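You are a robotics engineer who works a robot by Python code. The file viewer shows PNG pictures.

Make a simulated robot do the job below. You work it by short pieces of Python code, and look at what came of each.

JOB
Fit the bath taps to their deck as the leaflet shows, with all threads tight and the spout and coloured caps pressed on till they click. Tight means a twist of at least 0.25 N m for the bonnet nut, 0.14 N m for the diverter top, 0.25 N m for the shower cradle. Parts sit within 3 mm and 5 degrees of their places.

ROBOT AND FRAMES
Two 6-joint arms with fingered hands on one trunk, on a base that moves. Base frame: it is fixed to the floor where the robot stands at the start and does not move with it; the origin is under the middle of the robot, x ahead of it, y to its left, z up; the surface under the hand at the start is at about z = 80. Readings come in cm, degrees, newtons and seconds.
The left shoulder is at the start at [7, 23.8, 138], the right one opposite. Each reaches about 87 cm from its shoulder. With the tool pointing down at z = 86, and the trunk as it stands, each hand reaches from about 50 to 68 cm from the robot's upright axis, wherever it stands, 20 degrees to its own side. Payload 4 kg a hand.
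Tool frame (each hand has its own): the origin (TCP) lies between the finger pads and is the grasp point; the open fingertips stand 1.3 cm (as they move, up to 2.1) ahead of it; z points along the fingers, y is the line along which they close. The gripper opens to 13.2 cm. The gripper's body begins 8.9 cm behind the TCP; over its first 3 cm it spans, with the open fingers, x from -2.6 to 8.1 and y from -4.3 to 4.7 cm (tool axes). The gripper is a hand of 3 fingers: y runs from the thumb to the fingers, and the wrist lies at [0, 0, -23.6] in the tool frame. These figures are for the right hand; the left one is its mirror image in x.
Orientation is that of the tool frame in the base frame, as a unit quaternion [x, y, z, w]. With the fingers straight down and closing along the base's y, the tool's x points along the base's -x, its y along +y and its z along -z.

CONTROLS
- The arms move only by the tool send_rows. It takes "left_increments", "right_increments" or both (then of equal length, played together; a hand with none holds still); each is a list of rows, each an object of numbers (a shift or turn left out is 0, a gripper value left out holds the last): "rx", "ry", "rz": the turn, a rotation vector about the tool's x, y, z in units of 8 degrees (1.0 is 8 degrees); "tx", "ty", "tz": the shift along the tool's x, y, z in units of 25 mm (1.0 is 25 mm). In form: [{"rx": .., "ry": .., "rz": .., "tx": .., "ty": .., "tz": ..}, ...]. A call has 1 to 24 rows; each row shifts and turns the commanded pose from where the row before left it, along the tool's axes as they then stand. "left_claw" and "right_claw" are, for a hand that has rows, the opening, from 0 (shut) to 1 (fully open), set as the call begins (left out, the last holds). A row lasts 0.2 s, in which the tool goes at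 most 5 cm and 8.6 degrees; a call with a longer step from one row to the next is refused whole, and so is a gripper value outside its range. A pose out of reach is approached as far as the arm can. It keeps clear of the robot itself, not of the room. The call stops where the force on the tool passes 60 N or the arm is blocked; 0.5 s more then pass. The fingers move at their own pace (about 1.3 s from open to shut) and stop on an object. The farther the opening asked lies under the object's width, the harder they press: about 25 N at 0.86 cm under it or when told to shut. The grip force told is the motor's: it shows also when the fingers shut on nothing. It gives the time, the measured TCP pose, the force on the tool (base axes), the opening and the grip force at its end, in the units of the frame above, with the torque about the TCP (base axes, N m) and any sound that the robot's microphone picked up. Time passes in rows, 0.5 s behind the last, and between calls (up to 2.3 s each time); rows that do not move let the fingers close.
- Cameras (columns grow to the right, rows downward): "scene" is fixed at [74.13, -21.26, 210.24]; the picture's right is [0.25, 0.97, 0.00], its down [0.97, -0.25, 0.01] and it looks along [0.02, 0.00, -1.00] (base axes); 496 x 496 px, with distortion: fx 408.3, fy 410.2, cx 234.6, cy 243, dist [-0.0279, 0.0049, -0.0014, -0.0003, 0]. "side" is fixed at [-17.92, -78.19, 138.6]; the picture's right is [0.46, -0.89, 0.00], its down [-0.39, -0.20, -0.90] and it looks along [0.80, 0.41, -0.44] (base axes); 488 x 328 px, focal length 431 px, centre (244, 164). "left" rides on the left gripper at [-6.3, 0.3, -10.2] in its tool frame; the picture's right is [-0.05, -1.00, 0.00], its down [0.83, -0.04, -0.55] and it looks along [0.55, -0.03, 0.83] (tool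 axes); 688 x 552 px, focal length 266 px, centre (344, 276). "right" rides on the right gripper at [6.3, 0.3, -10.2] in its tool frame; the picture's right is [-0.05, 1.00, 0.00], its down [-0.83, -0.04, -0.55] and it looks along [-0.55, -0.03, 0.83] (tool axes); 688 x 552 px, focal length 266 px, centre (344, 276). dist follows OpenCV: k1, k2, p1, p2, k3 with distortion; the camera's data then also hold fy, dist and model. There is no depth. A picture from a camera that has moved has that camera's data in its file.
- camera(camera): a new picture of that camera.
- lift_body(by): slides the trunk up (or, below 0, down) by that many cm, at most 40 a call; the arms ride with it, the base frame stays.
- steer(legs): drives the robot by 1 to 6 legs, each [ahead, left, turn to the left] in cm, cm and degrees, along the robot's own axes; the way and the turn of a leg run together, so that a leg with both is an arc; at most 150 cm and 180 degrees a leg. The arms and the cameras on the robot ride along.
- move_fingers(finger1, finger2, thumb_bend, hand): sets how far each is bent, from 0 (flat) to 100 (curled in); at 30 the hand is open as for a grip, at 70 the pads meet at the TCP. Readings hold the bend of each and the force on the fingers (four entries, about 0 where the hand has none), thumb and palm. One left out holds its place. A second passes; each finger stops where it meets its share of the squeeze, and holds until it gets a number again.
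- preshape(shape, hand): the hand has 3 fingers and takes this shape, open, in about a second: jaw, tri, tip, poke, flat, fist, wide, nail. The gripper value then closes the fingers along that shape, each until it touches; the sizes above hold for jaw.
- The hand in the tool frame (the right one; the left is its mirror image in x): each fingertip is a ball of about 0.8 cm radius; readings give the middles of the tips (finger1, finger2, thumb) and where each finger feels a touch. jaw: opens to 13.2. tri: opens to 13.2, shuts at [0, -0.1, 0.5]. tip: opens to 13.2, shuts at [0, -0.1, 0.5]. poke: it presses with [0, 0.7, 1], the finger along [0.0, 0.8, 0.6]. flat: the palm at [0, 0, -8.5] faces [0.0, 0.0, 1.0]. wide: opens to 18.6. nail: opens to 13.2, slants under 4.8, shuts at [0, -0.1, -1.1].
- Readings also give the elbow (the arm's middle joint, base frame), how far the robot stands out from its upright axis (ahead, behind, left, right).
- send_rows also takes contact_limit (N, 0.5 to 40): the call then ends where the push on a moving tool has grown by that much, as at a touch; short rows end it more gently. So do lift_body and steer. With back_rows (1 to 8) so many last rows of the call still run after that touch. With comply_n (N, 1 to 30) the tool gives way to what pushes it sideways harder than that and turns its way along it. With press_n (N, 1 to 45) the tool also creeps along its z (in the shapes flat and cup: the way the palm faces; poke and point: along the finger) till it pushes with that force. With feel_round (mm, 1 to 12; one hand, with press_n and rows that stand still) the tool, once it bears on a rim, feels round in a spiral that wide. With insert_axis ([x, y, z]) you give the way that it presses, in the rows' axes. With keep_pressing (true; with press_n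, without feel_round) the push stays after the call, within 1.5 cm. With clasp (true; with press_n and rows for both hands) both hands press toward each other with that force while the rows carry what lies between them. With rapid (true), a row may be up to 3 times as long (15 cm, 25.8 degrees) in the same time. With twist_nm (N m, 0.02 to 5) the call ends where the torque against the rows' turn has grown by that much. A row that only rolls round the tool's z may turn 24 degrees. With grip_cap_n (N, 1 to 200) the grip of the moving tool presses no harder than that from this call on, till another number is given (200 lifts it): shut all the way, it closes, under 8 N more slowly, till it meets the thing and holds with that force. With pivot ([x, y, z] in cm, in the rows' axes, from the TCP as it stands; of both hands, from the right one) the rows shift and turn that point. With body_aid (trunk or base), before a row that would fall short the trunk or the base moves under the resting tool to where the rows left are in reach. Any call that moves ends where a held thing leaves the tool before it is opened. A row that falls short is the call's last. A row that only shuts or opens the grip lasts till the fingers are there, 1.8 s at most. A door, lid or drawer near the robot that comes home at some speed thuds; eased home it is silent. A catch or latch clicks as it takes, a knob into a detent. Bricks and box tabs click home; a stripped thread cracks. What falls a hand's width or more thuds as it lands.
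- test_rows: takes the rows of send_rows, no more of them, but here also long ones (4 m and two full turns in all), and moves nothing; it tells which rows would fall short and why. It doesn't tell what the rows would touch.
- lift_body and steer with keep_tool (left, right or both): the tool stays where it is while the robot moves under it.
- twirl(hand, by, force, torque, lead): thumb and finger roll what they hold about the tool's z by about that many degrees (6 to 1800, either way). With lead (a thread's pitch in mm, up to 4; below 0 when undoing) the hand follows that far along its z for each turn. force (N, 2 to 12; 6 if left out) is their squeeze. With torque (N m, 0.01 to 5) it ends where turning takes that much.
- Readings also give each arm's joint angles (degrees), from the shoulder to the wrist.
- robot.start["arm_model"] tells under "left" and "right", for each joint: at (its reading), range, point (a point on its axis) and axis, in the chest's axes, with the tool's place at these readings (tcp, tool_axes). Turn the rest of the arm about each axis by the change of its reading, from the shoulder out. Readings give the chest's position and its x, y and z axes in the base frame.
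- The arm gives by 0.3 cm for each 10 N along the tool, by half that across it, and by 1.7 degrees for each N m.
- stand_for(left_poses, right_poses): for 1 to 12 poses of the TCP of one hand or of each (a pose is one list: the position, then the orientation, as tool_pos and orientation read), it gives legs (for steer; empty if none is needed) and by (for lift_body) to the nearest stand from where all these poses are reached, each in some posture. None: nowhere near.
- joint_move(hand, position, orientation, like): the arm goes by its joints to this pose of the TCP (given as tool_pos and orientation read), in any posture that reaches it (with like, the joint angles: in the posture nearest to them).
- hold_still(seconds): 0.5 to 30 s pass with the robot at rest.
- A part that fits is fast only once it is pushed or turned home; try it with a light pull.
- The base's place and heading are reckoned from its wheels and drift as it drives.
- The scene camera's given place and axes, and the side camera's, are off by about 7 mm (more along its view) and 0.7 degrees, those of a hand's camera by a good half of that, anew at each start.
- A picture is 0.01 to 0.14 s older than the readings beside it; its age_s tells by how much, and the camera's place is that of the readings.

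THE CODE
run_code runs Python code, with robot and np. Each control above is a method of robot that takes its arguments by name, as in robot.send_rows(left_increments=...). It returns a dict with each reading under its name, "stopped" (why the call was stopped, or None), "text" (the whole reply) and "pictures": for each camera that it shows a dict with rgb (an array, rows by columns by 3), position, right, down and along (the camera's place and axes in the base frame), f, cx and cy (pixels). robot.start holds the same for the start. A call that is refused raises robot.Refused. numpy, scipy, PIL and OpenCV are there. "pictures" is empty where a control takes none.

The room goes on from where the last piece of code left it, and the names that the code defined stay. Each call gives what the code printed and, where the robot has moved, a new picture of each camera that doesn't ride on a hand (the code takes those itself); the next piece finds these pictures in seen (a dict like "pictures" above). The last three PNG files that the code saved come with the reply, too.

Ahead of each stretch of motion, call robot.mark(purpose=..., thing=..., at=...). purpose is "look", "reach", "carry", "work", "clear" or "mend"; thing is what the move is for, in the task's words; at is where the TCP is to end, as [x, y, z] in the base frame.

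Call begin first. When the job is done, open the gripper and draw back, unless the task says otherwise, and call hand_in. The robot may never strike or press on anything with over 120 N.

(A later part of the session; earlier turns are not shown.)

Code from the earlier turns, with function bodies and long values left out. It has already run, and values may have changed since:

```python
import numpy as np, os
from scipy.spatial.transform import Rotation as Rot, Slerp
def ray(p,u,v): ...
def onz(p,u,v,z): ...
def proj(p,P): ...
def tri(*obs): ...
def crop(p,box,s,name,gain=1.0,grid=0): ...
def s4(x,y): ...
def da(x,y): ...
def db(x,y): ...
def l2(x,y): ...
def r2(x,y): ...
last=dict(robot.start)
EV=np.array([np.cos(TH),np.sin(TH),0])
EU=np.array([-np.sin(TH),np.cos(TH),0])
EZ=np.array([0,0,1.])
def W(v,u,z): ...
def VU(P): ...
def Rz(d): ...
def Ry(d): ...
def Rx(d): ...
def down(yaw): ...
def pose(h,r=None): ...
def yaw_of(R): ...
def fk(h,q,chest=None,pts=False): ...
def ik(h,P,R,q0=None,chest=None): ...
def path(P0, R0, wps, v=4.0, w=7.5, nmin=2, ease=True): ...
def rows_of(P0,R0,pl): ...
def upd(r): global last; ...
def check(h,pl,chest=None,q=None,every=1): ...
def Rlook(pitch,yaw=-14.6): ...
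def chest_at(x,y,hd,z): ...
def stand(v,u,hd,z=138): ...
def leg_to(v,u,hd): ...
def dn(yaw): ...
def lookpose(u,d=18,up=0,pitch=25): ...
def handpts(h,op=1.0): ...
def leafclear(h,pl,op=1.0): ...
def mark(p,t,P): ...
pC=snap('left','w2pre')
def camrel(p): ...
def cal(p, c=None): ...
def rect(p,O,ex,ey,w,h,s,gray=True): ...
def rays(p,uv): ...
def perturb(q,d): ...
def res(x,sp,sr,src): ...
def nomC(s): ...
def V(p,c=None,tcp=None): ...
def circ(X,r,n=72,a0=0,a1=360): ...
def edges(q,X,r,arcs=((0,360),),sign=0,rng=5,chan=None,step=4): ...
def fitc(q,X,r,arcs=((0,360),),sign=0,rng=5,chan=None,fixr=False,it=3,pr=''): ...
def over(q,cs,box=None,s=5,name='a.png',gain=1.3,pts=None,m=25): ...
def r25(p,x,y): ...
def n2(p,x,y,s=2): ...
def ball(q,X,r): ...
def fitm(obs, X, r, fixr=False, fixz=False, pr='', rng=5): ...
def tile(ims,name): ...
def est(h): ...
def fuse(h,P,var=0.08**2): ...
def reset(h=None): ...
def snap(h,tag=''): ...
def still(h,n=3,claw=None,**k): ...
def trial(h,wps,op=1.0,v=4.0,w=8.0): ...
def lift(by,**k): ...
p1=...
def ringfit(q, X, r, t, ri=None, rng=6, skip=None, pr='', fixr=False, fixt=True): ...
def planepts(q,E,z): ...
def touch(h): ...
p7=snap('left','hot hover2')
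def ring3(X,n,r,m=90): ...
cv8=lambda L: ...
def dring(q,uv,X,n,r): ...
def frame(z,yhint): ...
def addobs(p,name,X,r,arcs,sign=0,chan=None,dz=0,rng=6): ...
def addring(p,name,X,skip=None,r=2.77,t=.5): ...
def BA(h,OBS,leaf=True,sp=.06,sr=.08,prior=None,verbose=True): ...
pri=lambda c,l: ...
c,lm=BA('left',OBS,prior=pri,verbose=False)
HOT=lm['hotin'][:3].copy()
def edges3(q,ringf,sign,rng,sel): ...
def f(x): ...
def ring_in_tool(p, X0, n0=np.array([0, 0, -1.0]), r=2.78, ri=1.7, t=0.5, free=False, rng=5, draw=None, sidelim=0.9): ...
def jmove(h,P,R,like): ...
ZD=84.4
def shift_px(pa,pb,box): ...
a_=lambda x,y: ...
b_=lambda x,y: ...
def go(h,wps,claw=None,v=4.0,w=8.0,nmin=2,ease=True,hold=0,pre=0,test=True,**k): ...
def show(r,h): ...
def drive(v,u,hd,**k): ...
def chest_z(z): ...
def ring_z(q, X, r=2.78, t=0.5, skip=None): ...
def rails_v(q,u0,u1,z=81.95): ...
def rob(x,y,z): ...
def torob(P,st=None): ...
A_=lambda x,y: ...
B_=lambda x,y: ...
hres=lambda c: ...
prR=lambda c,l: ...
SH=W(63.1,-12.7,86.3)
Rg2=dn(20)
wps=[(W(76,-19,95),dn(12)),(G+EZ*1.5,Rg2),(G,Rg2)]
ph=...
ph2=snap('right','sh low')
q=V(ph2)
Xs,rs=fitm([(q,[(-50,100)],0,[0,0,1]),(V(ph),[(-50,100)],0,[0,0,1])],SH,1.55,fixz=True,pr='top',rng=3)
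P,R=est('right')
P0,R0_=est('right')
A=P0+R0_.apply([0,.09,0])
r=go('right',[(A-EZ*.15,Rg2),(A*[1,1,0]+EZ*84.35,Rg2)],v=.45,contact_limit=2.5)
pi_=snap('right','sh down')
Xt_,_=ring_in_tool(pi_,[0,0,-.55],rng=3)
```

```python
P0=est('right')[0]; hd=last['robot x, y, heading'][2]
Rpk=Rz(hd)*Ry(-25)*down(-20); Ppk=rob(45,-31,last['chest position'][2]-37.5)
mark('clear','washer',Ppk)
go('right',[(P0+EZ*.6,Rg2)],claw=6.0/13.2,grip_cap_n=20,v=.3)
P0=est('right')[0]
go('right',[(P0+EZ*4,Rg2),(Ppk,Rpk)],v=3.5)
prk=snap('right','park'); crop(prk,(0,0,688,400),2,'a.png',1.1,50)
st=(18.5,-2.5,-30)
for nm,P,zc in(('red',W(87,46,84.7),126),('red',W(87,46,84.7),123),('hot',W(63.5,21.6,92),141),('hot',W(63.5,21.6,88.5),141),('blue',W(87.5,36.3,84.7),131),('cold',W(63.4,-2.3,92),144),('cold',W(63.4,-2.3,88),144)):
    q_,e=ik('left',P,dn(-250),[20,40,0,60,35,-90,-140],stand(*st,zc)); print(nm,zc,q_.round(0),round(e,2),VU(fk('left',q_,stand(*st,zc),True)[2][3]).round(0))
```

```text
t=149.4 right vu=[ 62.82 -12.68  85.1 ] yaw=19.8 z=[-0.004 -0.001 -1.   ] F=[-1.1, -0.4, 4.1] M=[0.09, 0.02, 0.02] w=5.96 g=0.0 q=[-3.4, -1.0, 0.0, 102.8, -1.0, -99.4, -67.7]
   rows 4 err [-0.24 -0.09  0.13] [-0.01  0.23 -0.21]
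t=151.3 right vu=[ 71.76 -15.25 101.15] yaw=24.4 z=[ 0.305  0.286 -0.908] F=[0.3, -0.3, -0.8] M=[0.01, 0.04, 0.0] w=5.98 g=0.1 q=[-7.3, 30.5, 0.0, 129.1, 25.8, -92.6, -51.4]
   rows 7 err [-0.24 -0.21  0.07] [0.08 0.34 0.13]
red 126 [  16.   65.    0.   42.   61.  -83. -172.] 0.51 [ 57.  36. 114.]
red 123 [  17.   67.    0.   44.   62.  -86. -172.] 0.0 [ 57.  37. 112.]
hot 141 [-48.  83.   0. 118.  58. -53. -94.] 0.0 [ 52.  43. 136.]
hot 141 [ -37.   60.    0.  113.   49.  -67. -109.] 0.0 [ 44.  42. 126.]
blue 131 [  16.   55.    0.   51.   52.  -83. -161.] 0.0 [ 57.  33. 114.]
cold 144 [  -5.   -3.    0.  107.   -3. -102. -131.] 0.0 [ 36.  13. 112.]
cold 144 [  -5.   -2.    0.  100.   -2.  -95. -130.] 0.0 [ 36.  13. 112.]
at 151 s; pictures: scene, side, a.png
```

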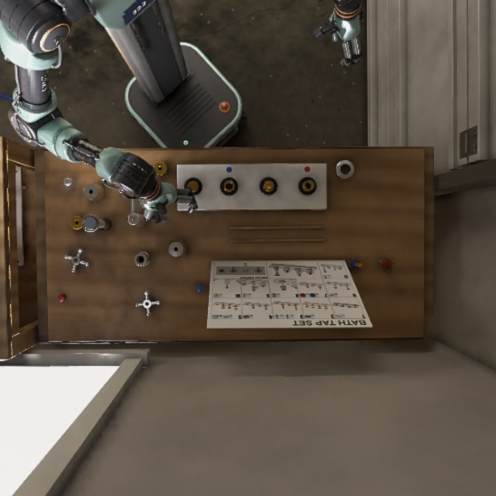

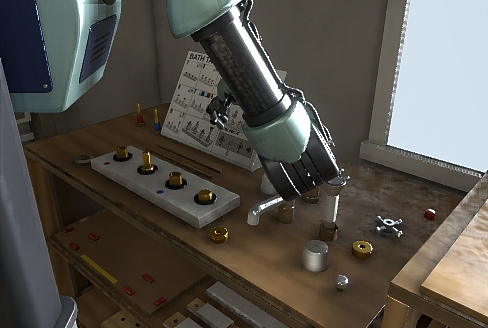

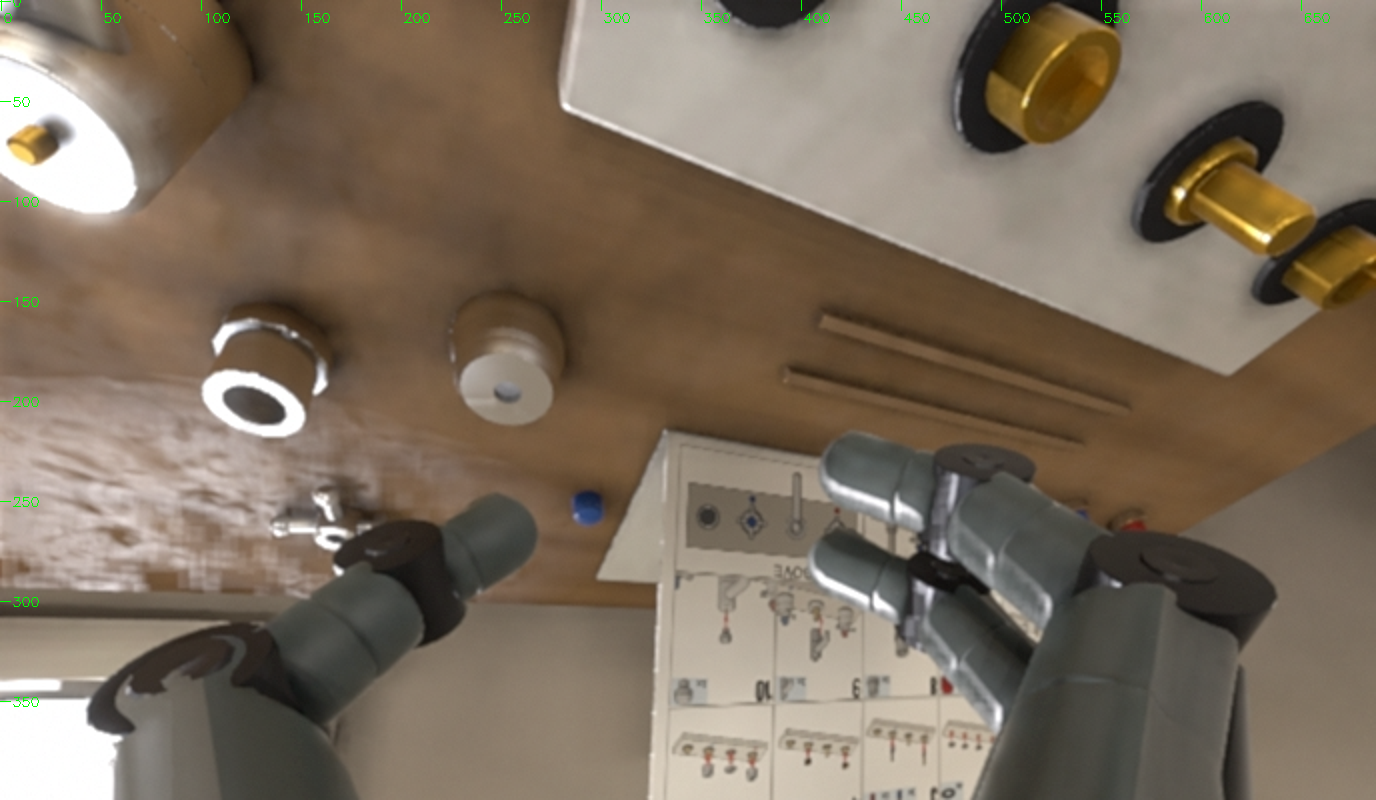

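```python
RCt=W(87,46,89.7)
mark('reach','red cartridge',W(87,46,84.7))
r=drive(20,2,-15)
for nm,P,zc in(('red',W(87,46,84.7),127),('hot',W(63.5,21.6,92),141),('hot',W(63.5,21.6,88.5),141),('blue',W(87.5,36.3,84.7),133)):
    q_,e=ik('left',P,dn(-180),[20,40,0,60,35,-90,-90],chest_z(zc)); print(nm,zc,q_.round(0),round(e,2))
pl1=snap('left','after drive'); q=V(pl1); crop(pl1,(0,0,688,552),1.6,'a.png',1.3,50)
tile([crop(p1,(270,320,360,520),4,None,1.5,20),crop(pC,(305,275,365,390),7,None,1.5,20)],'b.png')
```

```text
base [20.385  2.004] -16.07 None [20.17, -2.86, 138.66] L [69.093 20.734 98.79 ] R [ 54.327 -39.892 101.17 ]
red 127 [  40.   40.    0.   44.   30.  -91. -101.] 0.0
hot 141 [  -8.   18.    0.  114.   18. -105.  -67.] 0.0
hot 141 [ -9.  15.   0. 109.  15. -99. -69.] 0.0
blue 133 [ 38.  29.   0.  46.  23. -87. -94.] 0.0
at 154 s; pictures: scene, side, a.png, b.png
```

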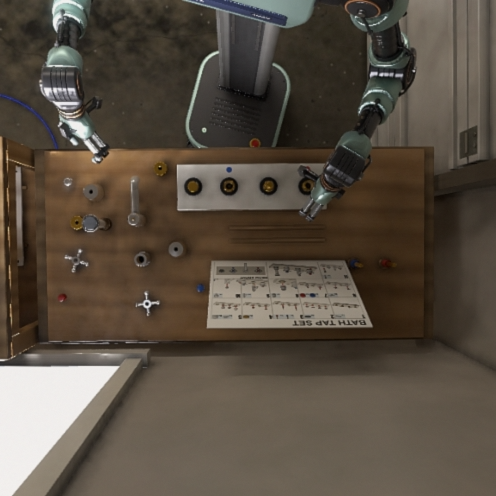

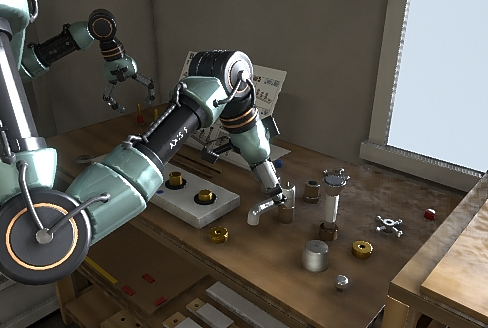

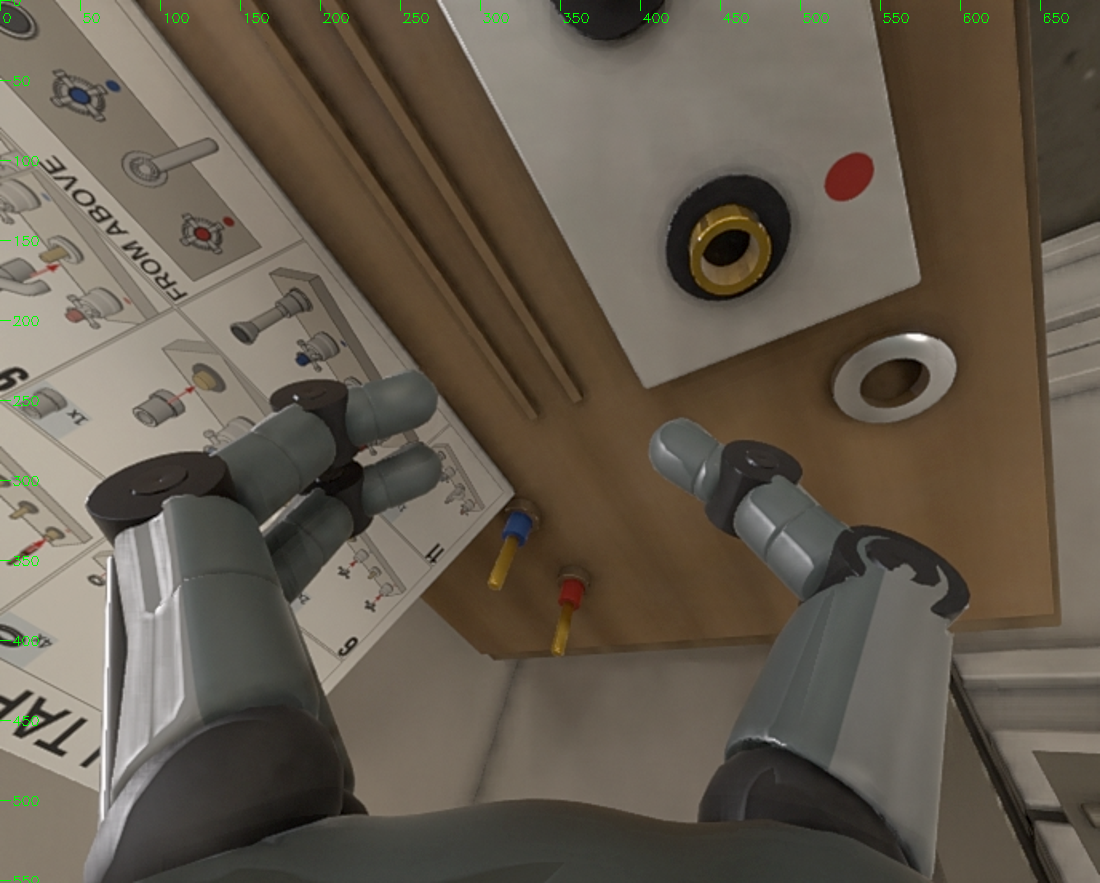

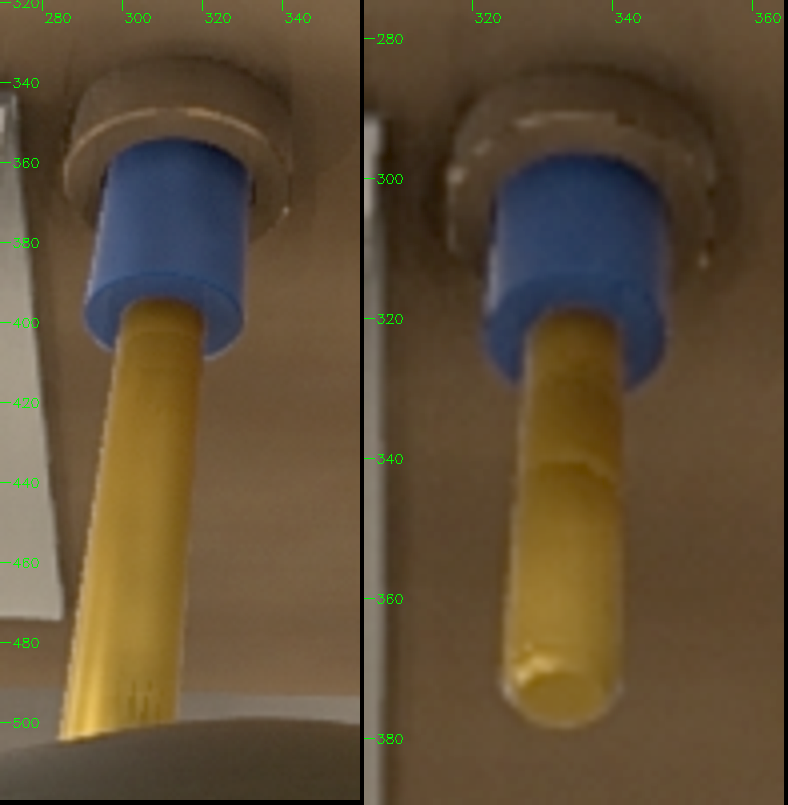

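```python
Xb,e=tri((V(p1),310.8,398.5),(V(pC),334.6,322.4)); print('body top',VU(Xb),e)
Xb,rb=fitm([(V(p1),[(40,100),(-100,-40)],0,[-1,0,1]),(V(pC),[(40,100),(-100,-40)],0,[-1,0,1])],Xb,1.1,pr='body top',rng=3)
def zline(q,uv,X):
    o,d=ray(q,*uv); t=((X-o)[:2]@d[:2])/(d[:2]@d[:2]); return o+d*t
print('stem top',VU(zline(V(pC),(332.9,372.5),Xb)),'cup top',VU(zline(V(p1),(314,364.5),Xb)),'stem r',11.2/265.7*((Xb-V(p1)['position'])@V(p1)['along']))
q=V(pl1)
Xd_,_=fitm([(q,[(0,360)],0,[0,1,0])],onz(q,531,110,ZD),.88,fixz=True,pr='red dot')
Xh_,_=fitm([(q,[(0,360)],0,[0,0,1])],onz(q,456,161,87.4),1.15,fixz=True,pr='hot bore',rng=2)
print('ref red',VU(onz(V(p7),*proj(V(p7),lm['red'][:3])[0],ZD)),'ref hot',VU(HOT))
Xr_,e=tri(n2(pC,944,755),n2(p7,0,0)) if False else (None,None)
print('red stem top pC',VU(onz(V(pC),472,378,89.6)),'now',VU(onz(q,558.5/1.6-.5,652/1.6-.5,89.6)),'blue now',VU(onz(q,495/1.6-.5,585/1.6-.5,89.6)))
```

```text
body top [88.061 36.326 84.237] [0.03, 0.03]
body top vu [88.11 36.33 84.29] r 1.128 inl 59 / 59 rms 0.026
stem top [88.113 36.333 89.291] cup top [88.112 36.322 81.852] stem r 0.6419920556948724
red dot vu [58.1  21.65 84.4 ] r 0.888 inl 90 / 90 rms 0.005
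hot bore vu [63.32 21.6  87.4 ] r 1.158 inl 86 / 89 rms 0.014
ref red [58.429 21.64  84.4  ] ref hot [63.547 21.594 87.507]
red stem top pC [87.682 46.161 89.6  ] now [87.427 46.13  89.6  ] blue now [87.414 36.212 89.6  ]
at 154 s; pictures: none, as the robot has not moved
```

```python
HOTn=W(63.3,21.6,87.4); RCb=W(87.85,46.15,84.3); BCb=W(87.85,36.3,84.3)
mark('reach','red cartridge',RCb)
r=upd(robot.preshape(shape='jaw',hand='left'))
Rg=dn(-180)
go('left',[(W(78,38,101),dn(-160)),(RCb*[1,1,0]+EZ*102.5,Rg)],claw=4.2/13.2,v=4,grip_cap_n=20)
lift(-11.5)
pq=snap('left','red pre'); q=V(pq)
over(q,[circ(RCb,1.1),circ(RCb+EZ*5,.6),circ(RCb-EZ*2.3,1.75)],box=(250,160,440,330),s=6,gain=1.4)
```

```text
t=157.7 left vu=[ 87.9   46.27 102.24] yaw=-180.0 z=[ 0.    -0.002 -1.   ] F=[-0.7, 0.3, 0.2] M=[-0.02, 0.0, 0.0] w=4.09 g=0.0 q=[42.9, 42.7, 0.0, 49.0, 30.4, -99.2, -100.6]
   rows 10 err [ 0.05  0.12 -0.26] [-0.11  0.01  0.04]
chest [20.18, -2.91, 127.14] None L [87.98  46.334 90.75 ] R [ 54.411 -39.777  89.68 ]
at 160 s; pictures: scene, side, a.png
```

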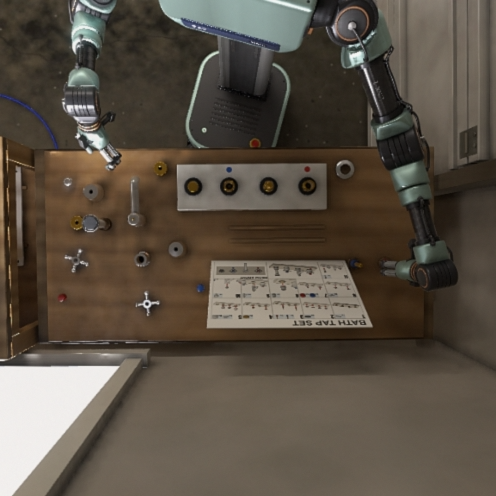

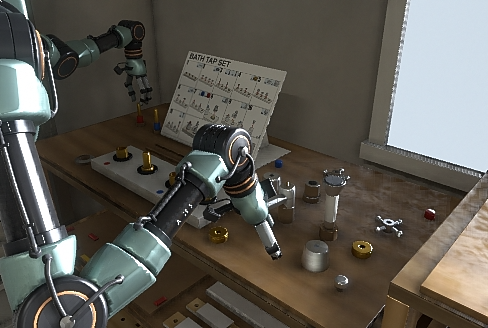

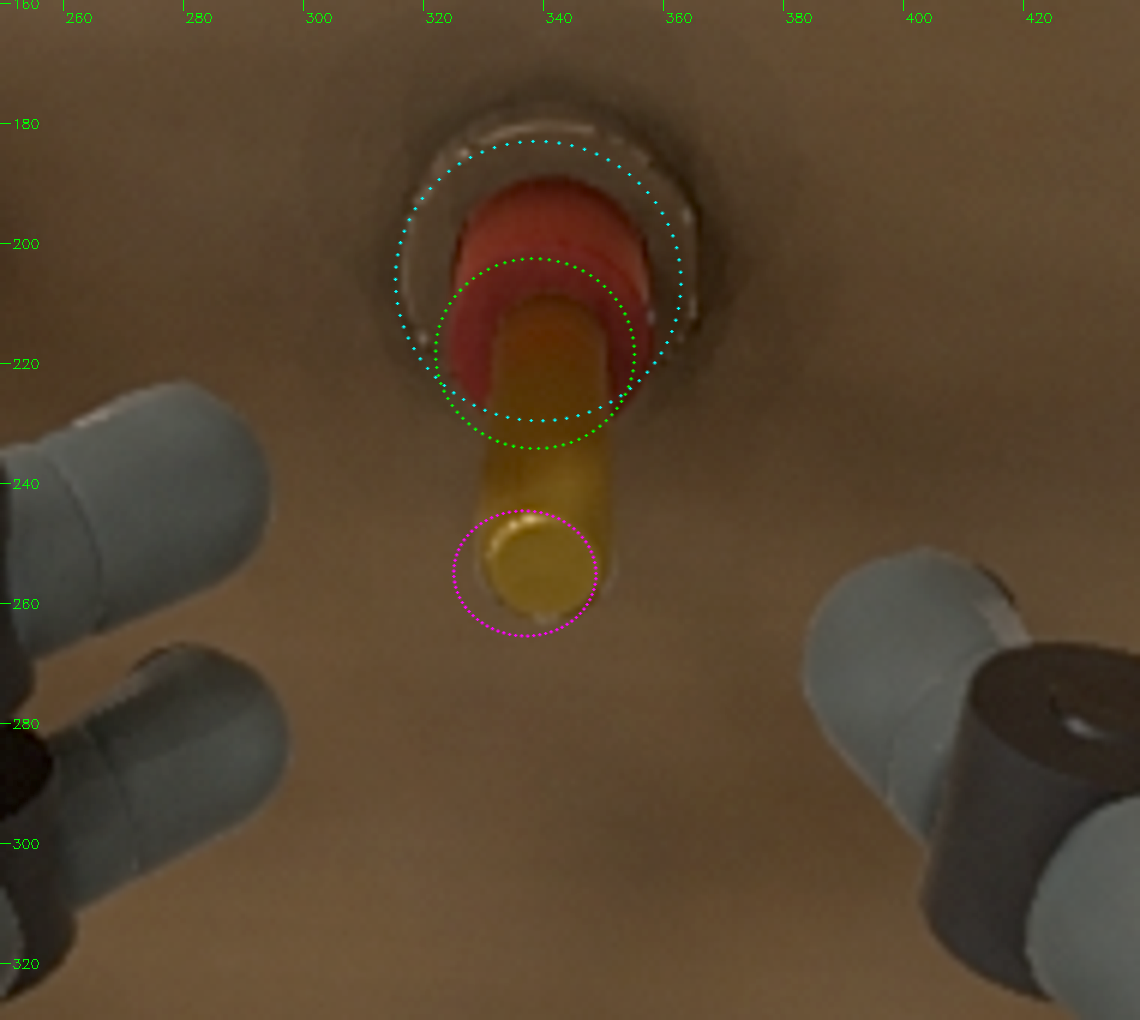

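```python
X=onz(q,339.8,253.5,89.3); print(VU(X)); RCb=X*[1,1,0]+EZ*84.3
G=RCb-Rg.apply([0,.2,0])*1.0; G[2]=84.2
go('left',[(G+EZ*4,Rg),(G,Rg)],v=2)
pq2=snap('left','red low'); q=V(pq2)
def cart_fit(p,X0,chan,zt=None,pr='cart'):
    # body-top circle; X0 in base frame
    return fitm([(V(p),[(35,95),(-95,-35)],0,chan)],X0,1.1,fixz=True,pr=pr,rng=4)
Xc,rc=cart_fit(pq2,RCb,[1,-1,0]); P,R=est('left'); print('in tool',R.inv().apply(Xc-P))
over(q,[circ(Xc,rc),circ(Xc+EZ*5,.6)],box=(250,190,430,400),s=4.5,gain=1.6)
```

```text
[87.737 46.286 89.3  ]
t=161.7 left vu=[87.68 46.54 84.11] yaw=-180.0 z=[-0.002 -0.002 -1.   ] F=[0.4, -0.9, 0.3] M=[-0.02, -0.03, 0.01] w=4.1 g=0.0 q=[42.9, 39.7, 0.0, 38.3, 28.0, -88.8, -104.0]
   rows 5 err [-0.06  0.06 -0.09] [-0.1   0.13  0.04]
cart vu [87.83 46.22 84.3 ] r 1.144 inl 28 / 28 rms 0.003
in tool [ 0.136  0.272 -0.193]
at 162 s; pictures: scene, side, a.png
```

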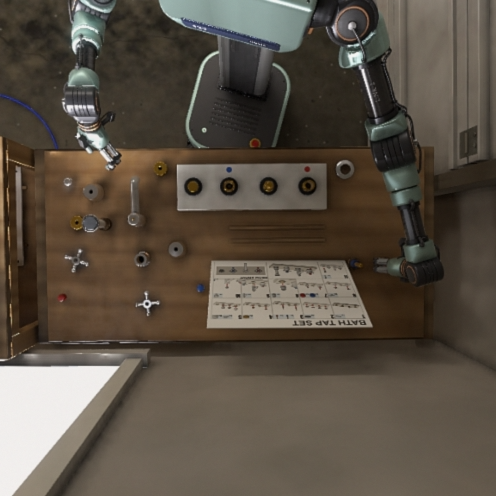

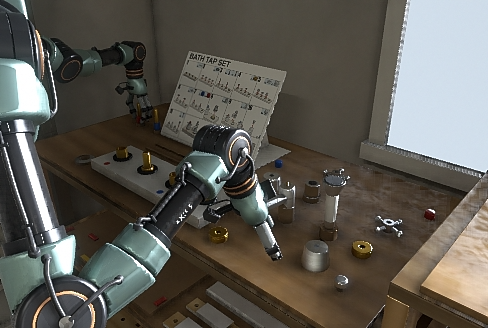

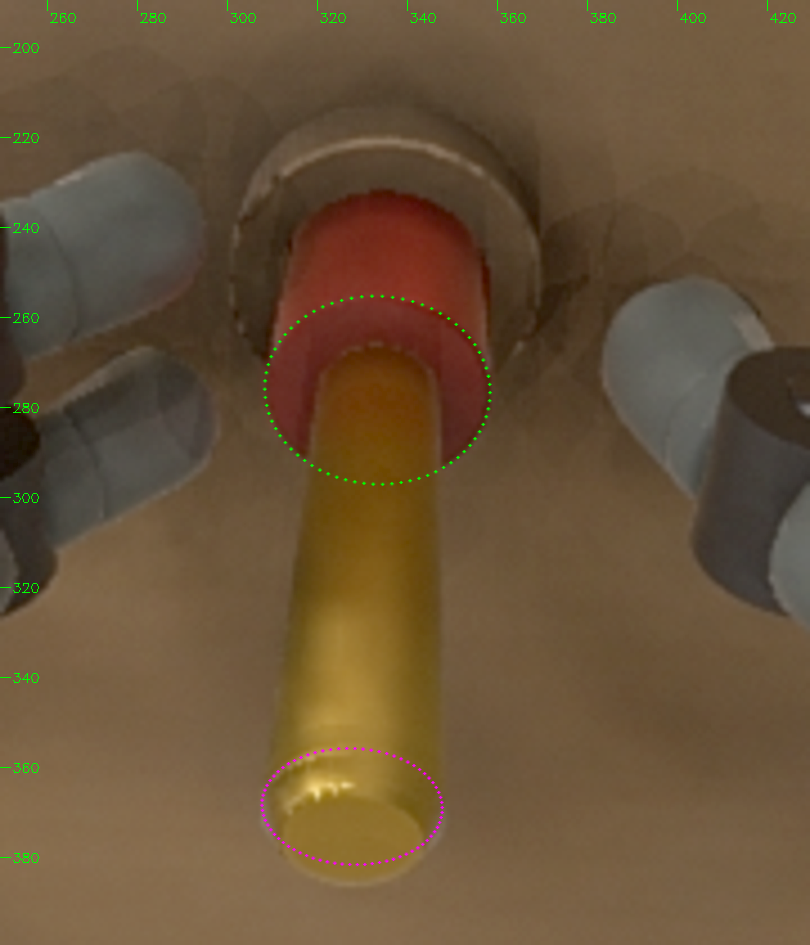

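```python
still('left',5,claw=0,grip_cap_n=8); touch('left')
pg=snap('left','red grip')
if last['left_gripper_width']>.8:
    mark('carry','red cartridge',HOTn+EZ*1.4)
    r=lift(13); touch('left')
pg2=snap('left','red lifted')
tile([crop(p,(270,190,400,410),4.5,None,1.6,20) for p in(pg,pg2)],'a.png')
```

```text
t=164.1 left vu=[87.68 46.52 84.07] yaw=-180.0 z=[-0.002 -0.002 -1.   ] F=[-0.6, -0.3, 0.8] M=[0.02, -0.02, 0.01] w=1.46 g=7.8 q=[42.9, 39.7, 0.0, 38.3, 28.0, -88.8, -104.0]
   tips [[-1.22, 1.61, 0.48], [1.22, 1.47, 0.5], [-0.05, -1.45, 0.4]] ff [4.3, 3.4, 0.0, 0.1, 7.8, 0.1]
    ['left_touch: [[-0.71, 1.16, 0.53], [0.65, 1.1, 0.47], [-0.07, -0.8, 0.33]]']
chest [20.36, -2.9, 139.94] None L [87.7   46.612 97.07 ] R [ 54.421 -39.774 102.62 ]
    ['left_touch: [[-0.77, 1.13, 0.52], [0.78, 1.11, 0.48], [-0.13, -0.81, 0.46]]']
at 166 s; pictures: scene, side, a.png
```

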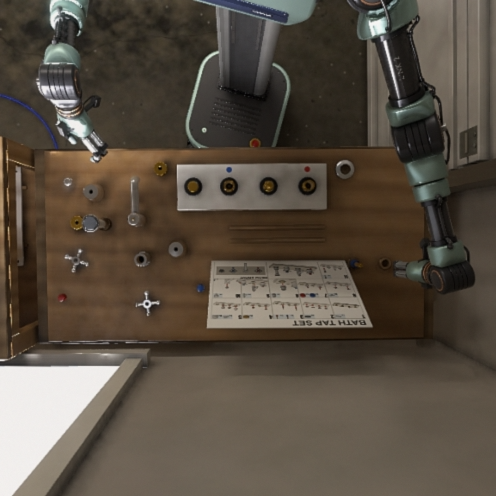

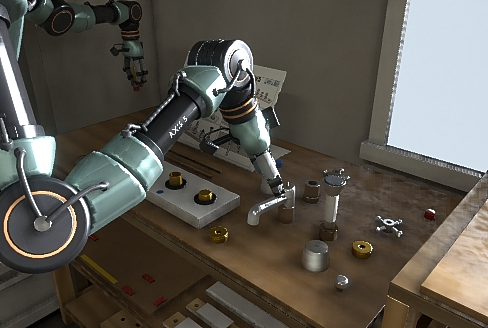

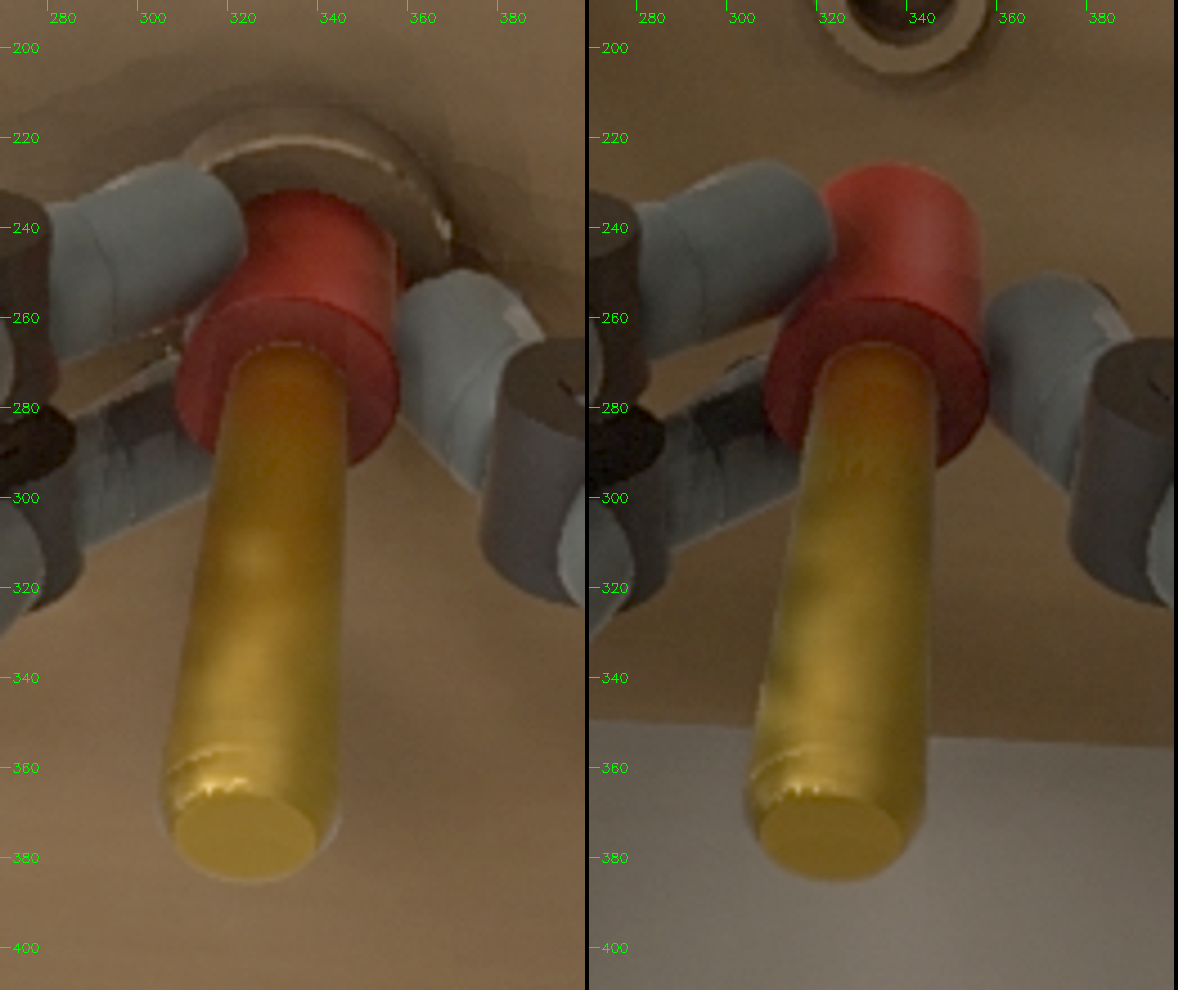

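```python
def tv(p): return V(p,tcp=(np.zeros(3),Rot.identity()))
def tcirc(X,r,n=72,a0=0,a1=360,ax=None):
    a=np.radians(np.linspace(a0,a1,n,endpoint=False)); ax=np.array([0,0,1.]) if ax is None else ax/np.linalg.norm(ax); e1=np.cross([0,1,0],ax); e1/=np.linalg.norm(e1); e2=np.cross(ax,e1)
    return np.array(X)+r*(np.outer(np.cos(a),e1)+np.outer(np.sin(a),e2))
qt=tv(pg2)
for zt in(-.3,-.45):
    A=onz(qt,333.3,277,zt); B=onz(qt,324.4,375.5,zt-5.0); ax=(A-B)/np.linalg.norm(A-B); C=A+ax*3.1
    print(zt,A,B,'bottom',C,'r',25.1/265.7*((A-qt['position'])@qt['along']),'pred bottom near edge',proj(qt,tcirc(C,1.1))[:,1].min())
zt=-.42; A=onz(qt,333.3,277,zt); Cb=np.array([0.02,A[1]-.05,zt+3.1])
G=HOTn+EZ*.7-Rg.apply(Cb)
go('left',[(W(76,35,95.5),Rg),(G+EZ*1.5,Rg),(G,Rg)],v=3.5)
ph=snap('left','hot cart'); q=V(ph); P,R=est('left')
over(q,[circ(HOTn,1.15),P+R.apply(tcirc(Cb,1.1))],box=(270,170,410,320),s=7,gain=1.4)
```

```text
-0.3 [ 0.05   0.277 -0.3  ] [ 0.284  0.375 -5.3  ] bottom [-0.095  0.216  2.796] r 1.135613492727869 pred bottom near edge 224.66181435953328
-0.45 [-0.05   0.276 -0.45 ] [ 0.078  0.37  -5.45 ] bottom [-0.129  0.217  2.648] r 1.1186143684932126 pred bottom near edge 225.14806282354056
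t=169.8 left vu=[63.22 21.86 90.65] yaw=-180.0 z=[ 0.    -0.002 -1.   ] F=[-0.4, -0.1, -0.2] M=[-0.01, -0.03, -0.01] w=1.47 g=7.9 q=[-9.8, 19.1, 0.0, 114.9, 19.5, -103.7, -65.7]
   rows 12 err [-0.06  0.03 -0.13] [-0.11  0.01  0.04]
at 170 s; pictures: scene, side, a.png
```

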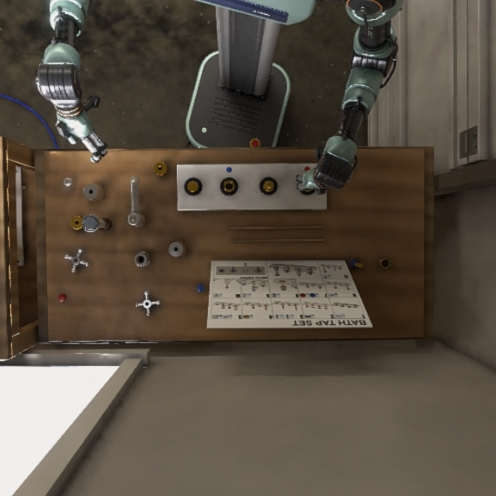

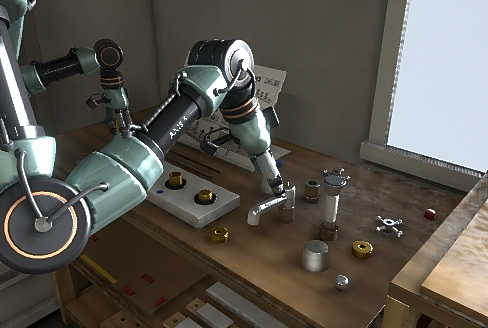

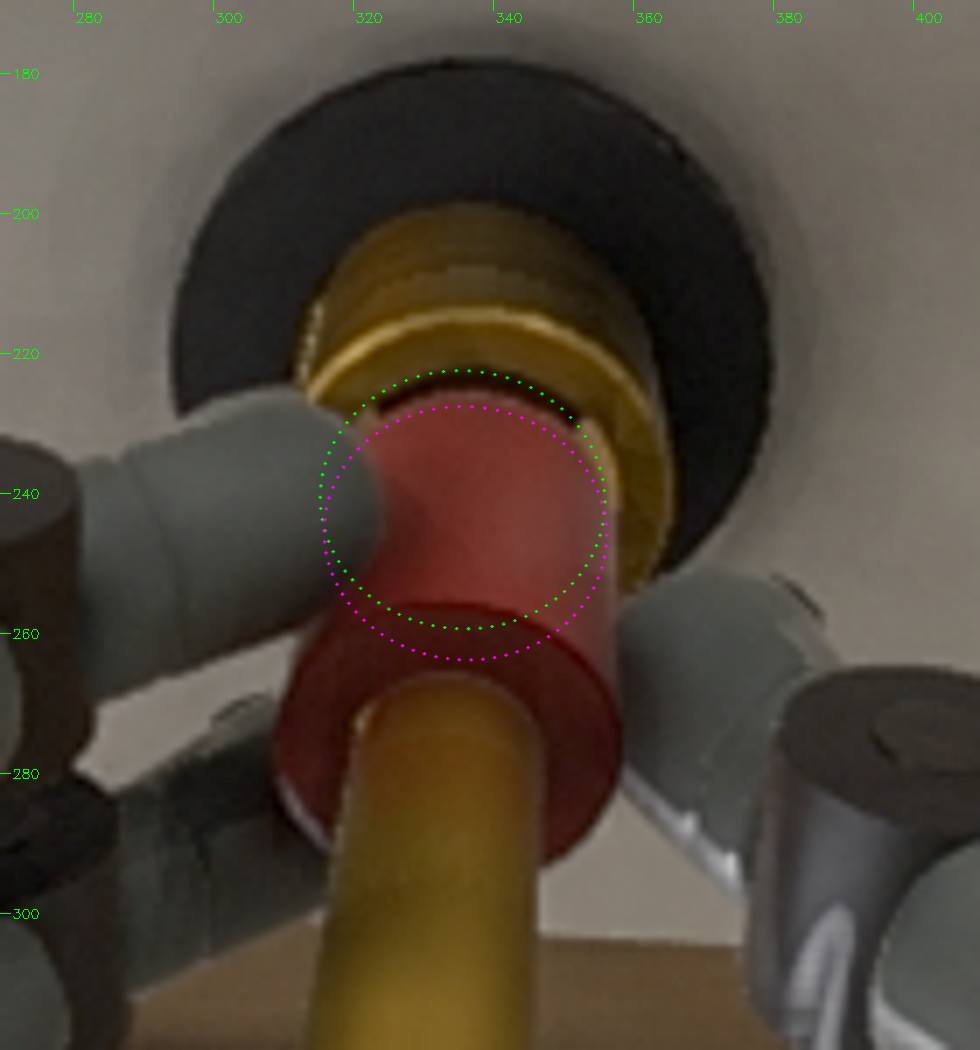

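```python
P0,R0_=est('left'); A=P0+R0_.apply([.08,-.07,0])
mark('carry','red cartridge',A*[1,1,0]+EZ*88.8)
r=go('left',[(A-EZ*.3,Rg),(A*[1,1,0]+EZ*88.7,Rg)],v=.4,contact_limit=3); touch('left')
pi_=snap('left','hot cart in'); crop(pi_,(270,180,410,400),4.5,'a.png',1.5,20)
```

```text
t=171.5 left vu=[63.33 21.77 88.86] yaw=-180.0 z=[-0.002 -0.    -1.   ] F=[-0.5, 0.9, 0.2] M=[0.01, -0.01, 0.01] w=1.47 g=7.9 q=[-10.0, 17.7, 0.0, 111.8, 17.8, -100.7, -67.3]
   rows 7 err [-0.   -0.17  0.16] [0.01 0.11 0.04]
    ['left_touch: [[-0.74, 1.05, 0.55], [0.69, 1.08, 0.48], [-0.06, -0.81, 0.48]]']
at 172 s; pictures: scene, side, a.png
```

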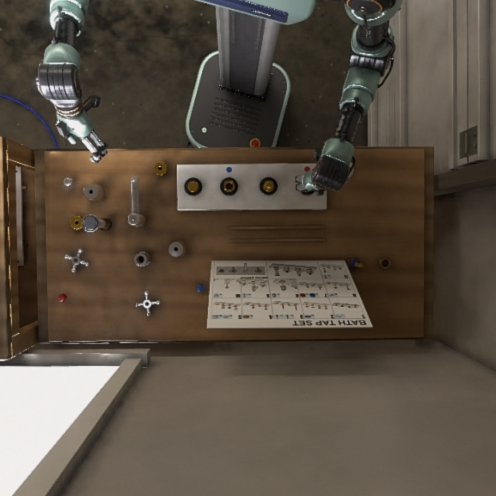

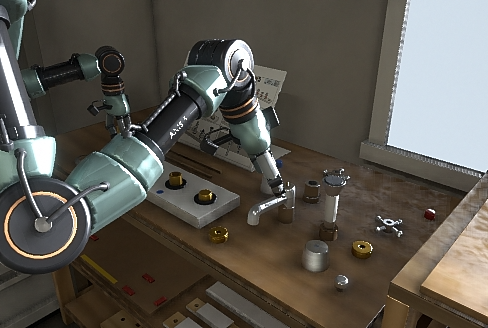

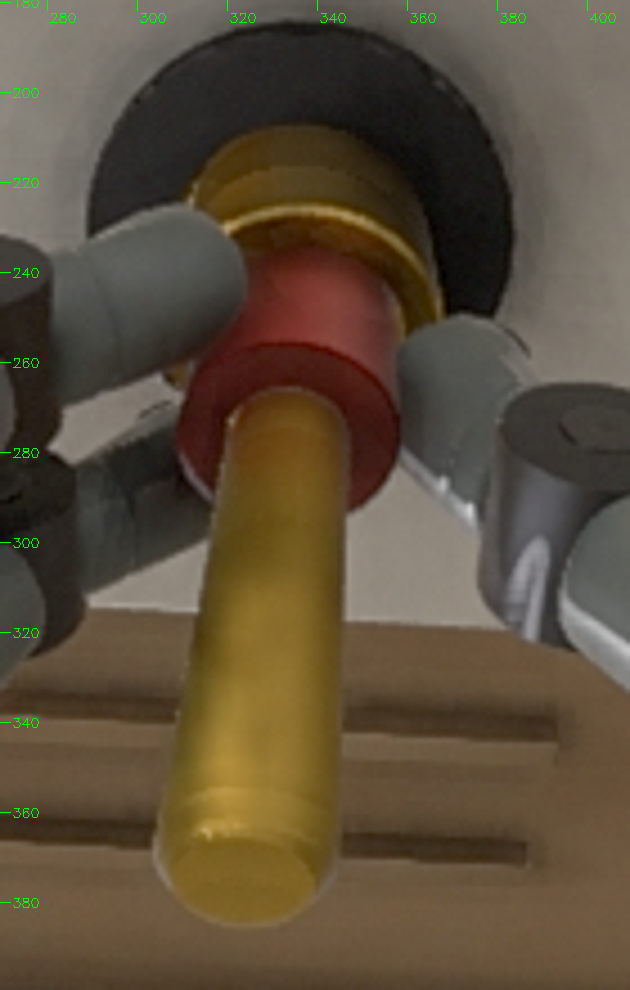

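```python
P0=est('left')[0]; mark('clear','red cartridge',P0+EZ*6)
go('left',[(P0+EZ*.4,Rg)],claw=4.0/13.2,grip_cap_n=20,v=.2,pre=1)
pj=snap('left','hot cart rel'); q=V(pj)
Xh=HOTn+0
over(q,[circ(Xh,1.1),circ(Xh+EZ*5,.6)],box=(270,180,410,400),s=4.5,gain=1.5)
```

```text
t=173.6 left vu=[63.42 21.73 89.17] yaw=-180.0 z=[ 0.  0. -1.] F=[-0.9, 0.6, -0.4] M=[0.05, 0.0, -0.01] w=4.01 g=0.1 q=[-10.1, 18.0, 0.0, 112.4, 18.1, -101.2, -67.0]
   rows 5 err [ 0.07 -0.09  0.01] [0.   0.   0.04]
at 174 s; pictures: scene, side, a.png
```

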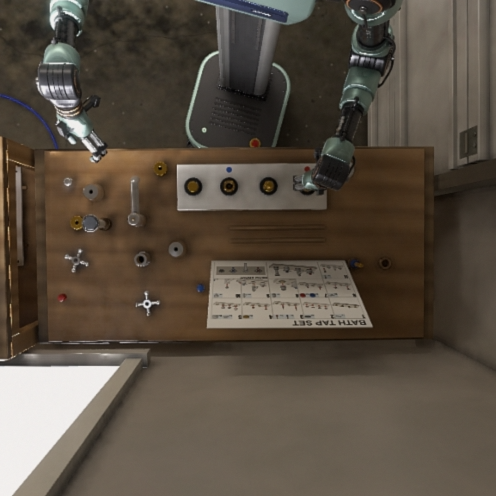

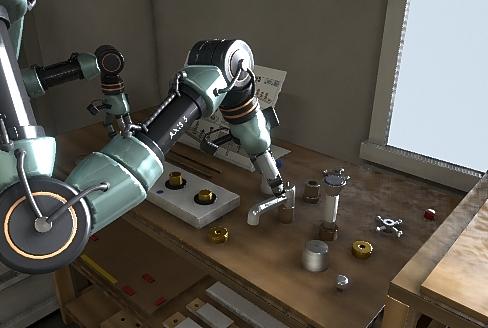

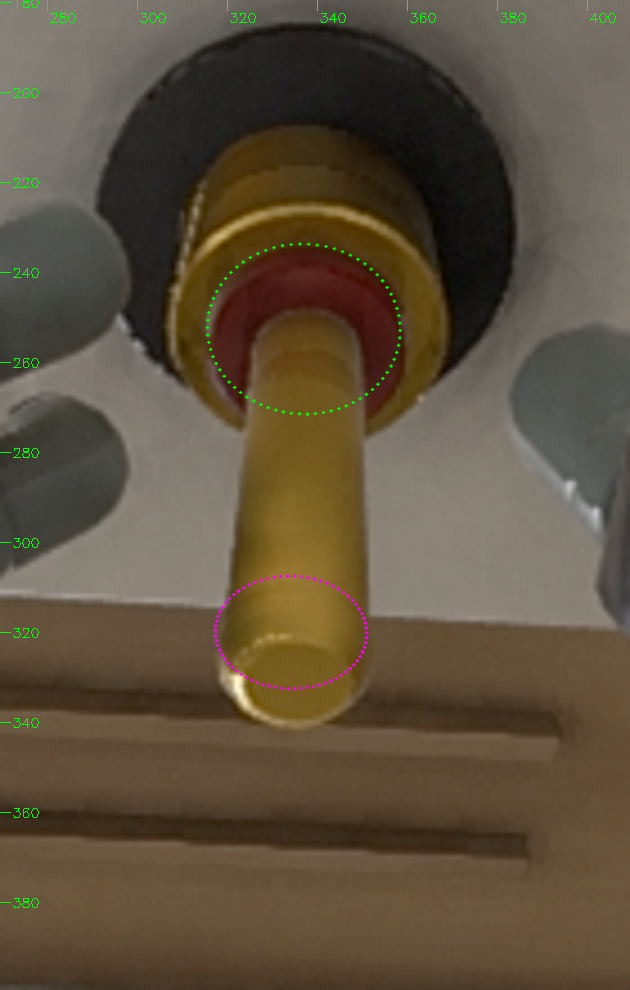

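```python
q7=V(p7); Hb=HOT*[1,1,0]
for z in(84.2,84.5,84.8): print(z,proj(q7,circ(Hb+EZ*z,1.15))[:,1].max())
print('seen 229.2; deck in that frame',lm['red'][2])
q=V(pj); Xo,ro=fitm([(q,[(100,260)],0,[0,0,1])],HOTn,1.5,fixz=True,pr='rim',rng=2)
print('stem top',VU(zline(q,(335.2,331.3),Xo)),'stem foot near edge',VU(zline(q,(337.8,248.3),Xo-EV*.6)))
q=V(pq2); print('in cup: stem top',VU(zline(q,(327.7,376.3),RCb)))
```

```text
84.2 228.30403908183504
84.5 230.23922068175884
84.8 232.2348037783773
seen 229.2; deck in that frame 84.57372822253419
rim vu [63.29 21.69 87.4 ] r 1.544 inl 32 / 39 rms 0.029
stem top [63.294 21.65  92.938] stem foot near edge [62.694 21.621 87.993]
in cup: stem top [87.736 46.229 89.612]
at 174 s; pictures: none, as the robot has not moved
```

```python
def handpts(h,op=1.0):
    s=-1 if h=='left' else 1; y=.8+op*6.6; p=[]
    for (yy,z,r,wx) in((y,.5,.85,2.0),(y+1.3,-2,1.2,2.35),(3.6+op*3.2,-5.3,1.3,2.4)):
        for sx in(-1,1):
            for dy,dz in((r,0),(0,r),(-r,0)): p+=[[sx*wx,yy+dy,z+dz],[sx*1.3,-yy-dy,z+dz]]
    for x in(-2.8,2.8):
        for z in(-9,-14): p+=[[x,4.7,z],[x,-4.5,z]]
    for a in range(0,360,45): p+=[[4.6*np.cos(np.radians(a)),4.6*np.sin(np.radians(a)),z] for z in(-17,-24)]
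    for x in(5,8.3):
        for yy in(-2.2,2.2):
            for z in(-9,-13): p.append([s*x,yy,z])
    return np.array(p)
P0=est('left')[0]; Rb=dn(-248); BCb=W(87.8,36.4,84.5)
wps=[(P0+EZ*5.8,Rg),(W(76,33,97.5),dn(-215)),(BCb*[1,1,0]+EZ*98,Rb)]
print('clear',leafclear('left',path(P0,Rg,wps),.3),leafclear('left',[(BCb+EZ*z,Rb) for z in np.arange(-.3,14,.5)],.27))
print(ik('left',BCb,Rb,[38,29,0,46,23,-87,-160],chest_z(133)))
mark('reach','blue cartridge',BCb)
go('left',wps,claw=3.6/13.2,v=3.5)
lift(-6.8)
pq=snap('left','blue pre'); q=V(pq)
over(q,[circ(BCb,1.1),circ(BCb+EZ*5.1,.6)],box=(230,150,450,340),s=5,gain=1.4)
```

```text
clear 4.63408328052188 0.5908761332331004
(array([  38.657,   28.862,    0.   ,   43.46 ,   22.102,  -86.228, -162.458]), 5.1644504903841975e-14)
t=176.8 left vu=[87.62 36.32 98.14] yaw=-248.2 z=[ 0.002 -0.001 -1.   ] F=[0.8, 0.2, 0.0] M=[-0.01, 0.0, -0.01] w=3.6 g=0.1 q=[36.3, 32.7, 0.0, 57.8, 26.2, -97.9, -158.9]
   rows 13 err [-0.18 -0.08  0.14] [-0.08 -0.09 -0.24]
chest [20.24, -3.0, 133.37] None L [87.759 36.489 91.27 ] R [ 54.351 -39.824  95.89 ]
at 178 s; pictures: scene, side, a.png
```

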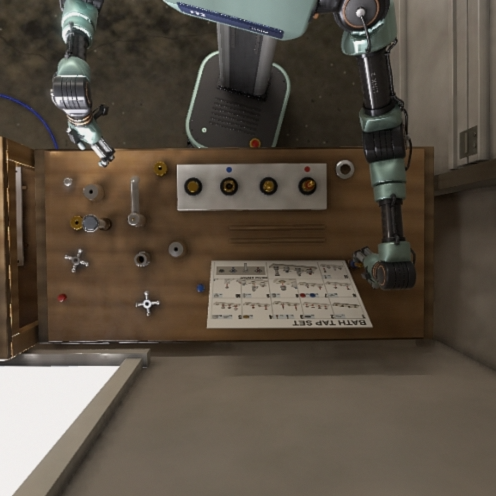

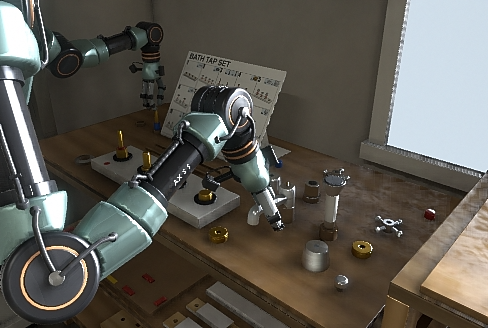

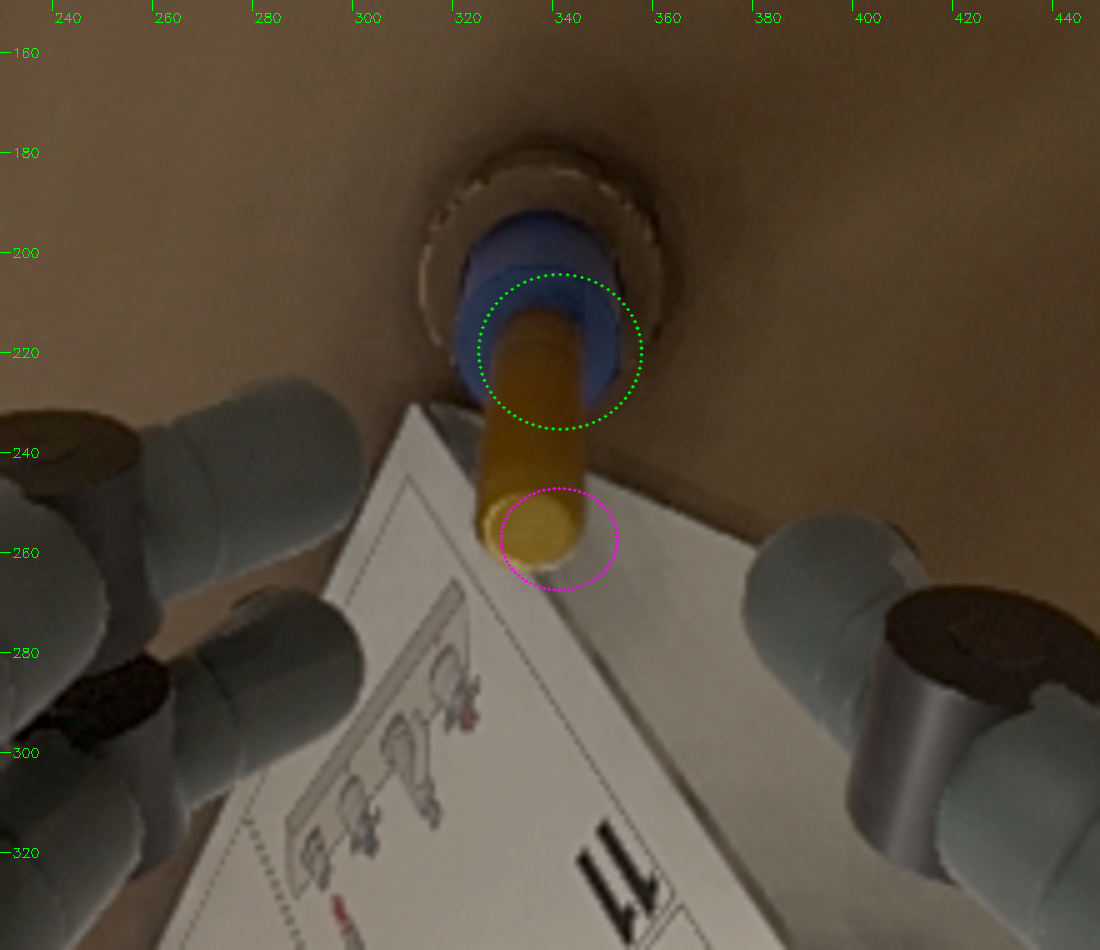

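```python
X=onz(q,335.6,255,89.6); print(VU(X)); BCb=X*[1,1,0]+EZ*84.5
Cn=onz(q,312.5,230,81.8); print('leaflet corner',VU(Cn))
LUe=W(.5135,0,.858); LNe=W(-.858,0,.5135)
def clr(P,R,op):
    H_=handpts('left',op); X=P+R.apply(H_)-Cn
    du=np.maximum(X@EU,0); dw=np.maximum(-(X@LUe),0)+np.maximum(X@LUe-30,0); dn_=X@LNe; dn_=np.where(dn_>0,dn_,np.minimum(dn_+.5,0))
    d=np.sqrt(du**2+dw**2+dn_**2); return d.min().round(2),H_[d.argmin()].round(1)
for z in(84.2,86,88,91): print(z,clr(BCb*[1,1,0]+EZ*z-Rb.apply([0,.2,0]),Rb,.27))
```

```text
[87.469 36.413 89.6  ]
leaflet corner [86.491 33.709 81.8  ]
84.2 (np.float64(0.76), array([2. , 1.7, 0.5]))
86 (np.float64(1.66), array([2. , 1.7, 0.5]))
88 (np.float64(2.23), array([ 1.3, -1.7,  0.5]))
91 (np.float64(2.6), array([ 1.3, -2.6,  1.4]))
at 178 s; pictures: none, as the robot has not moved
```

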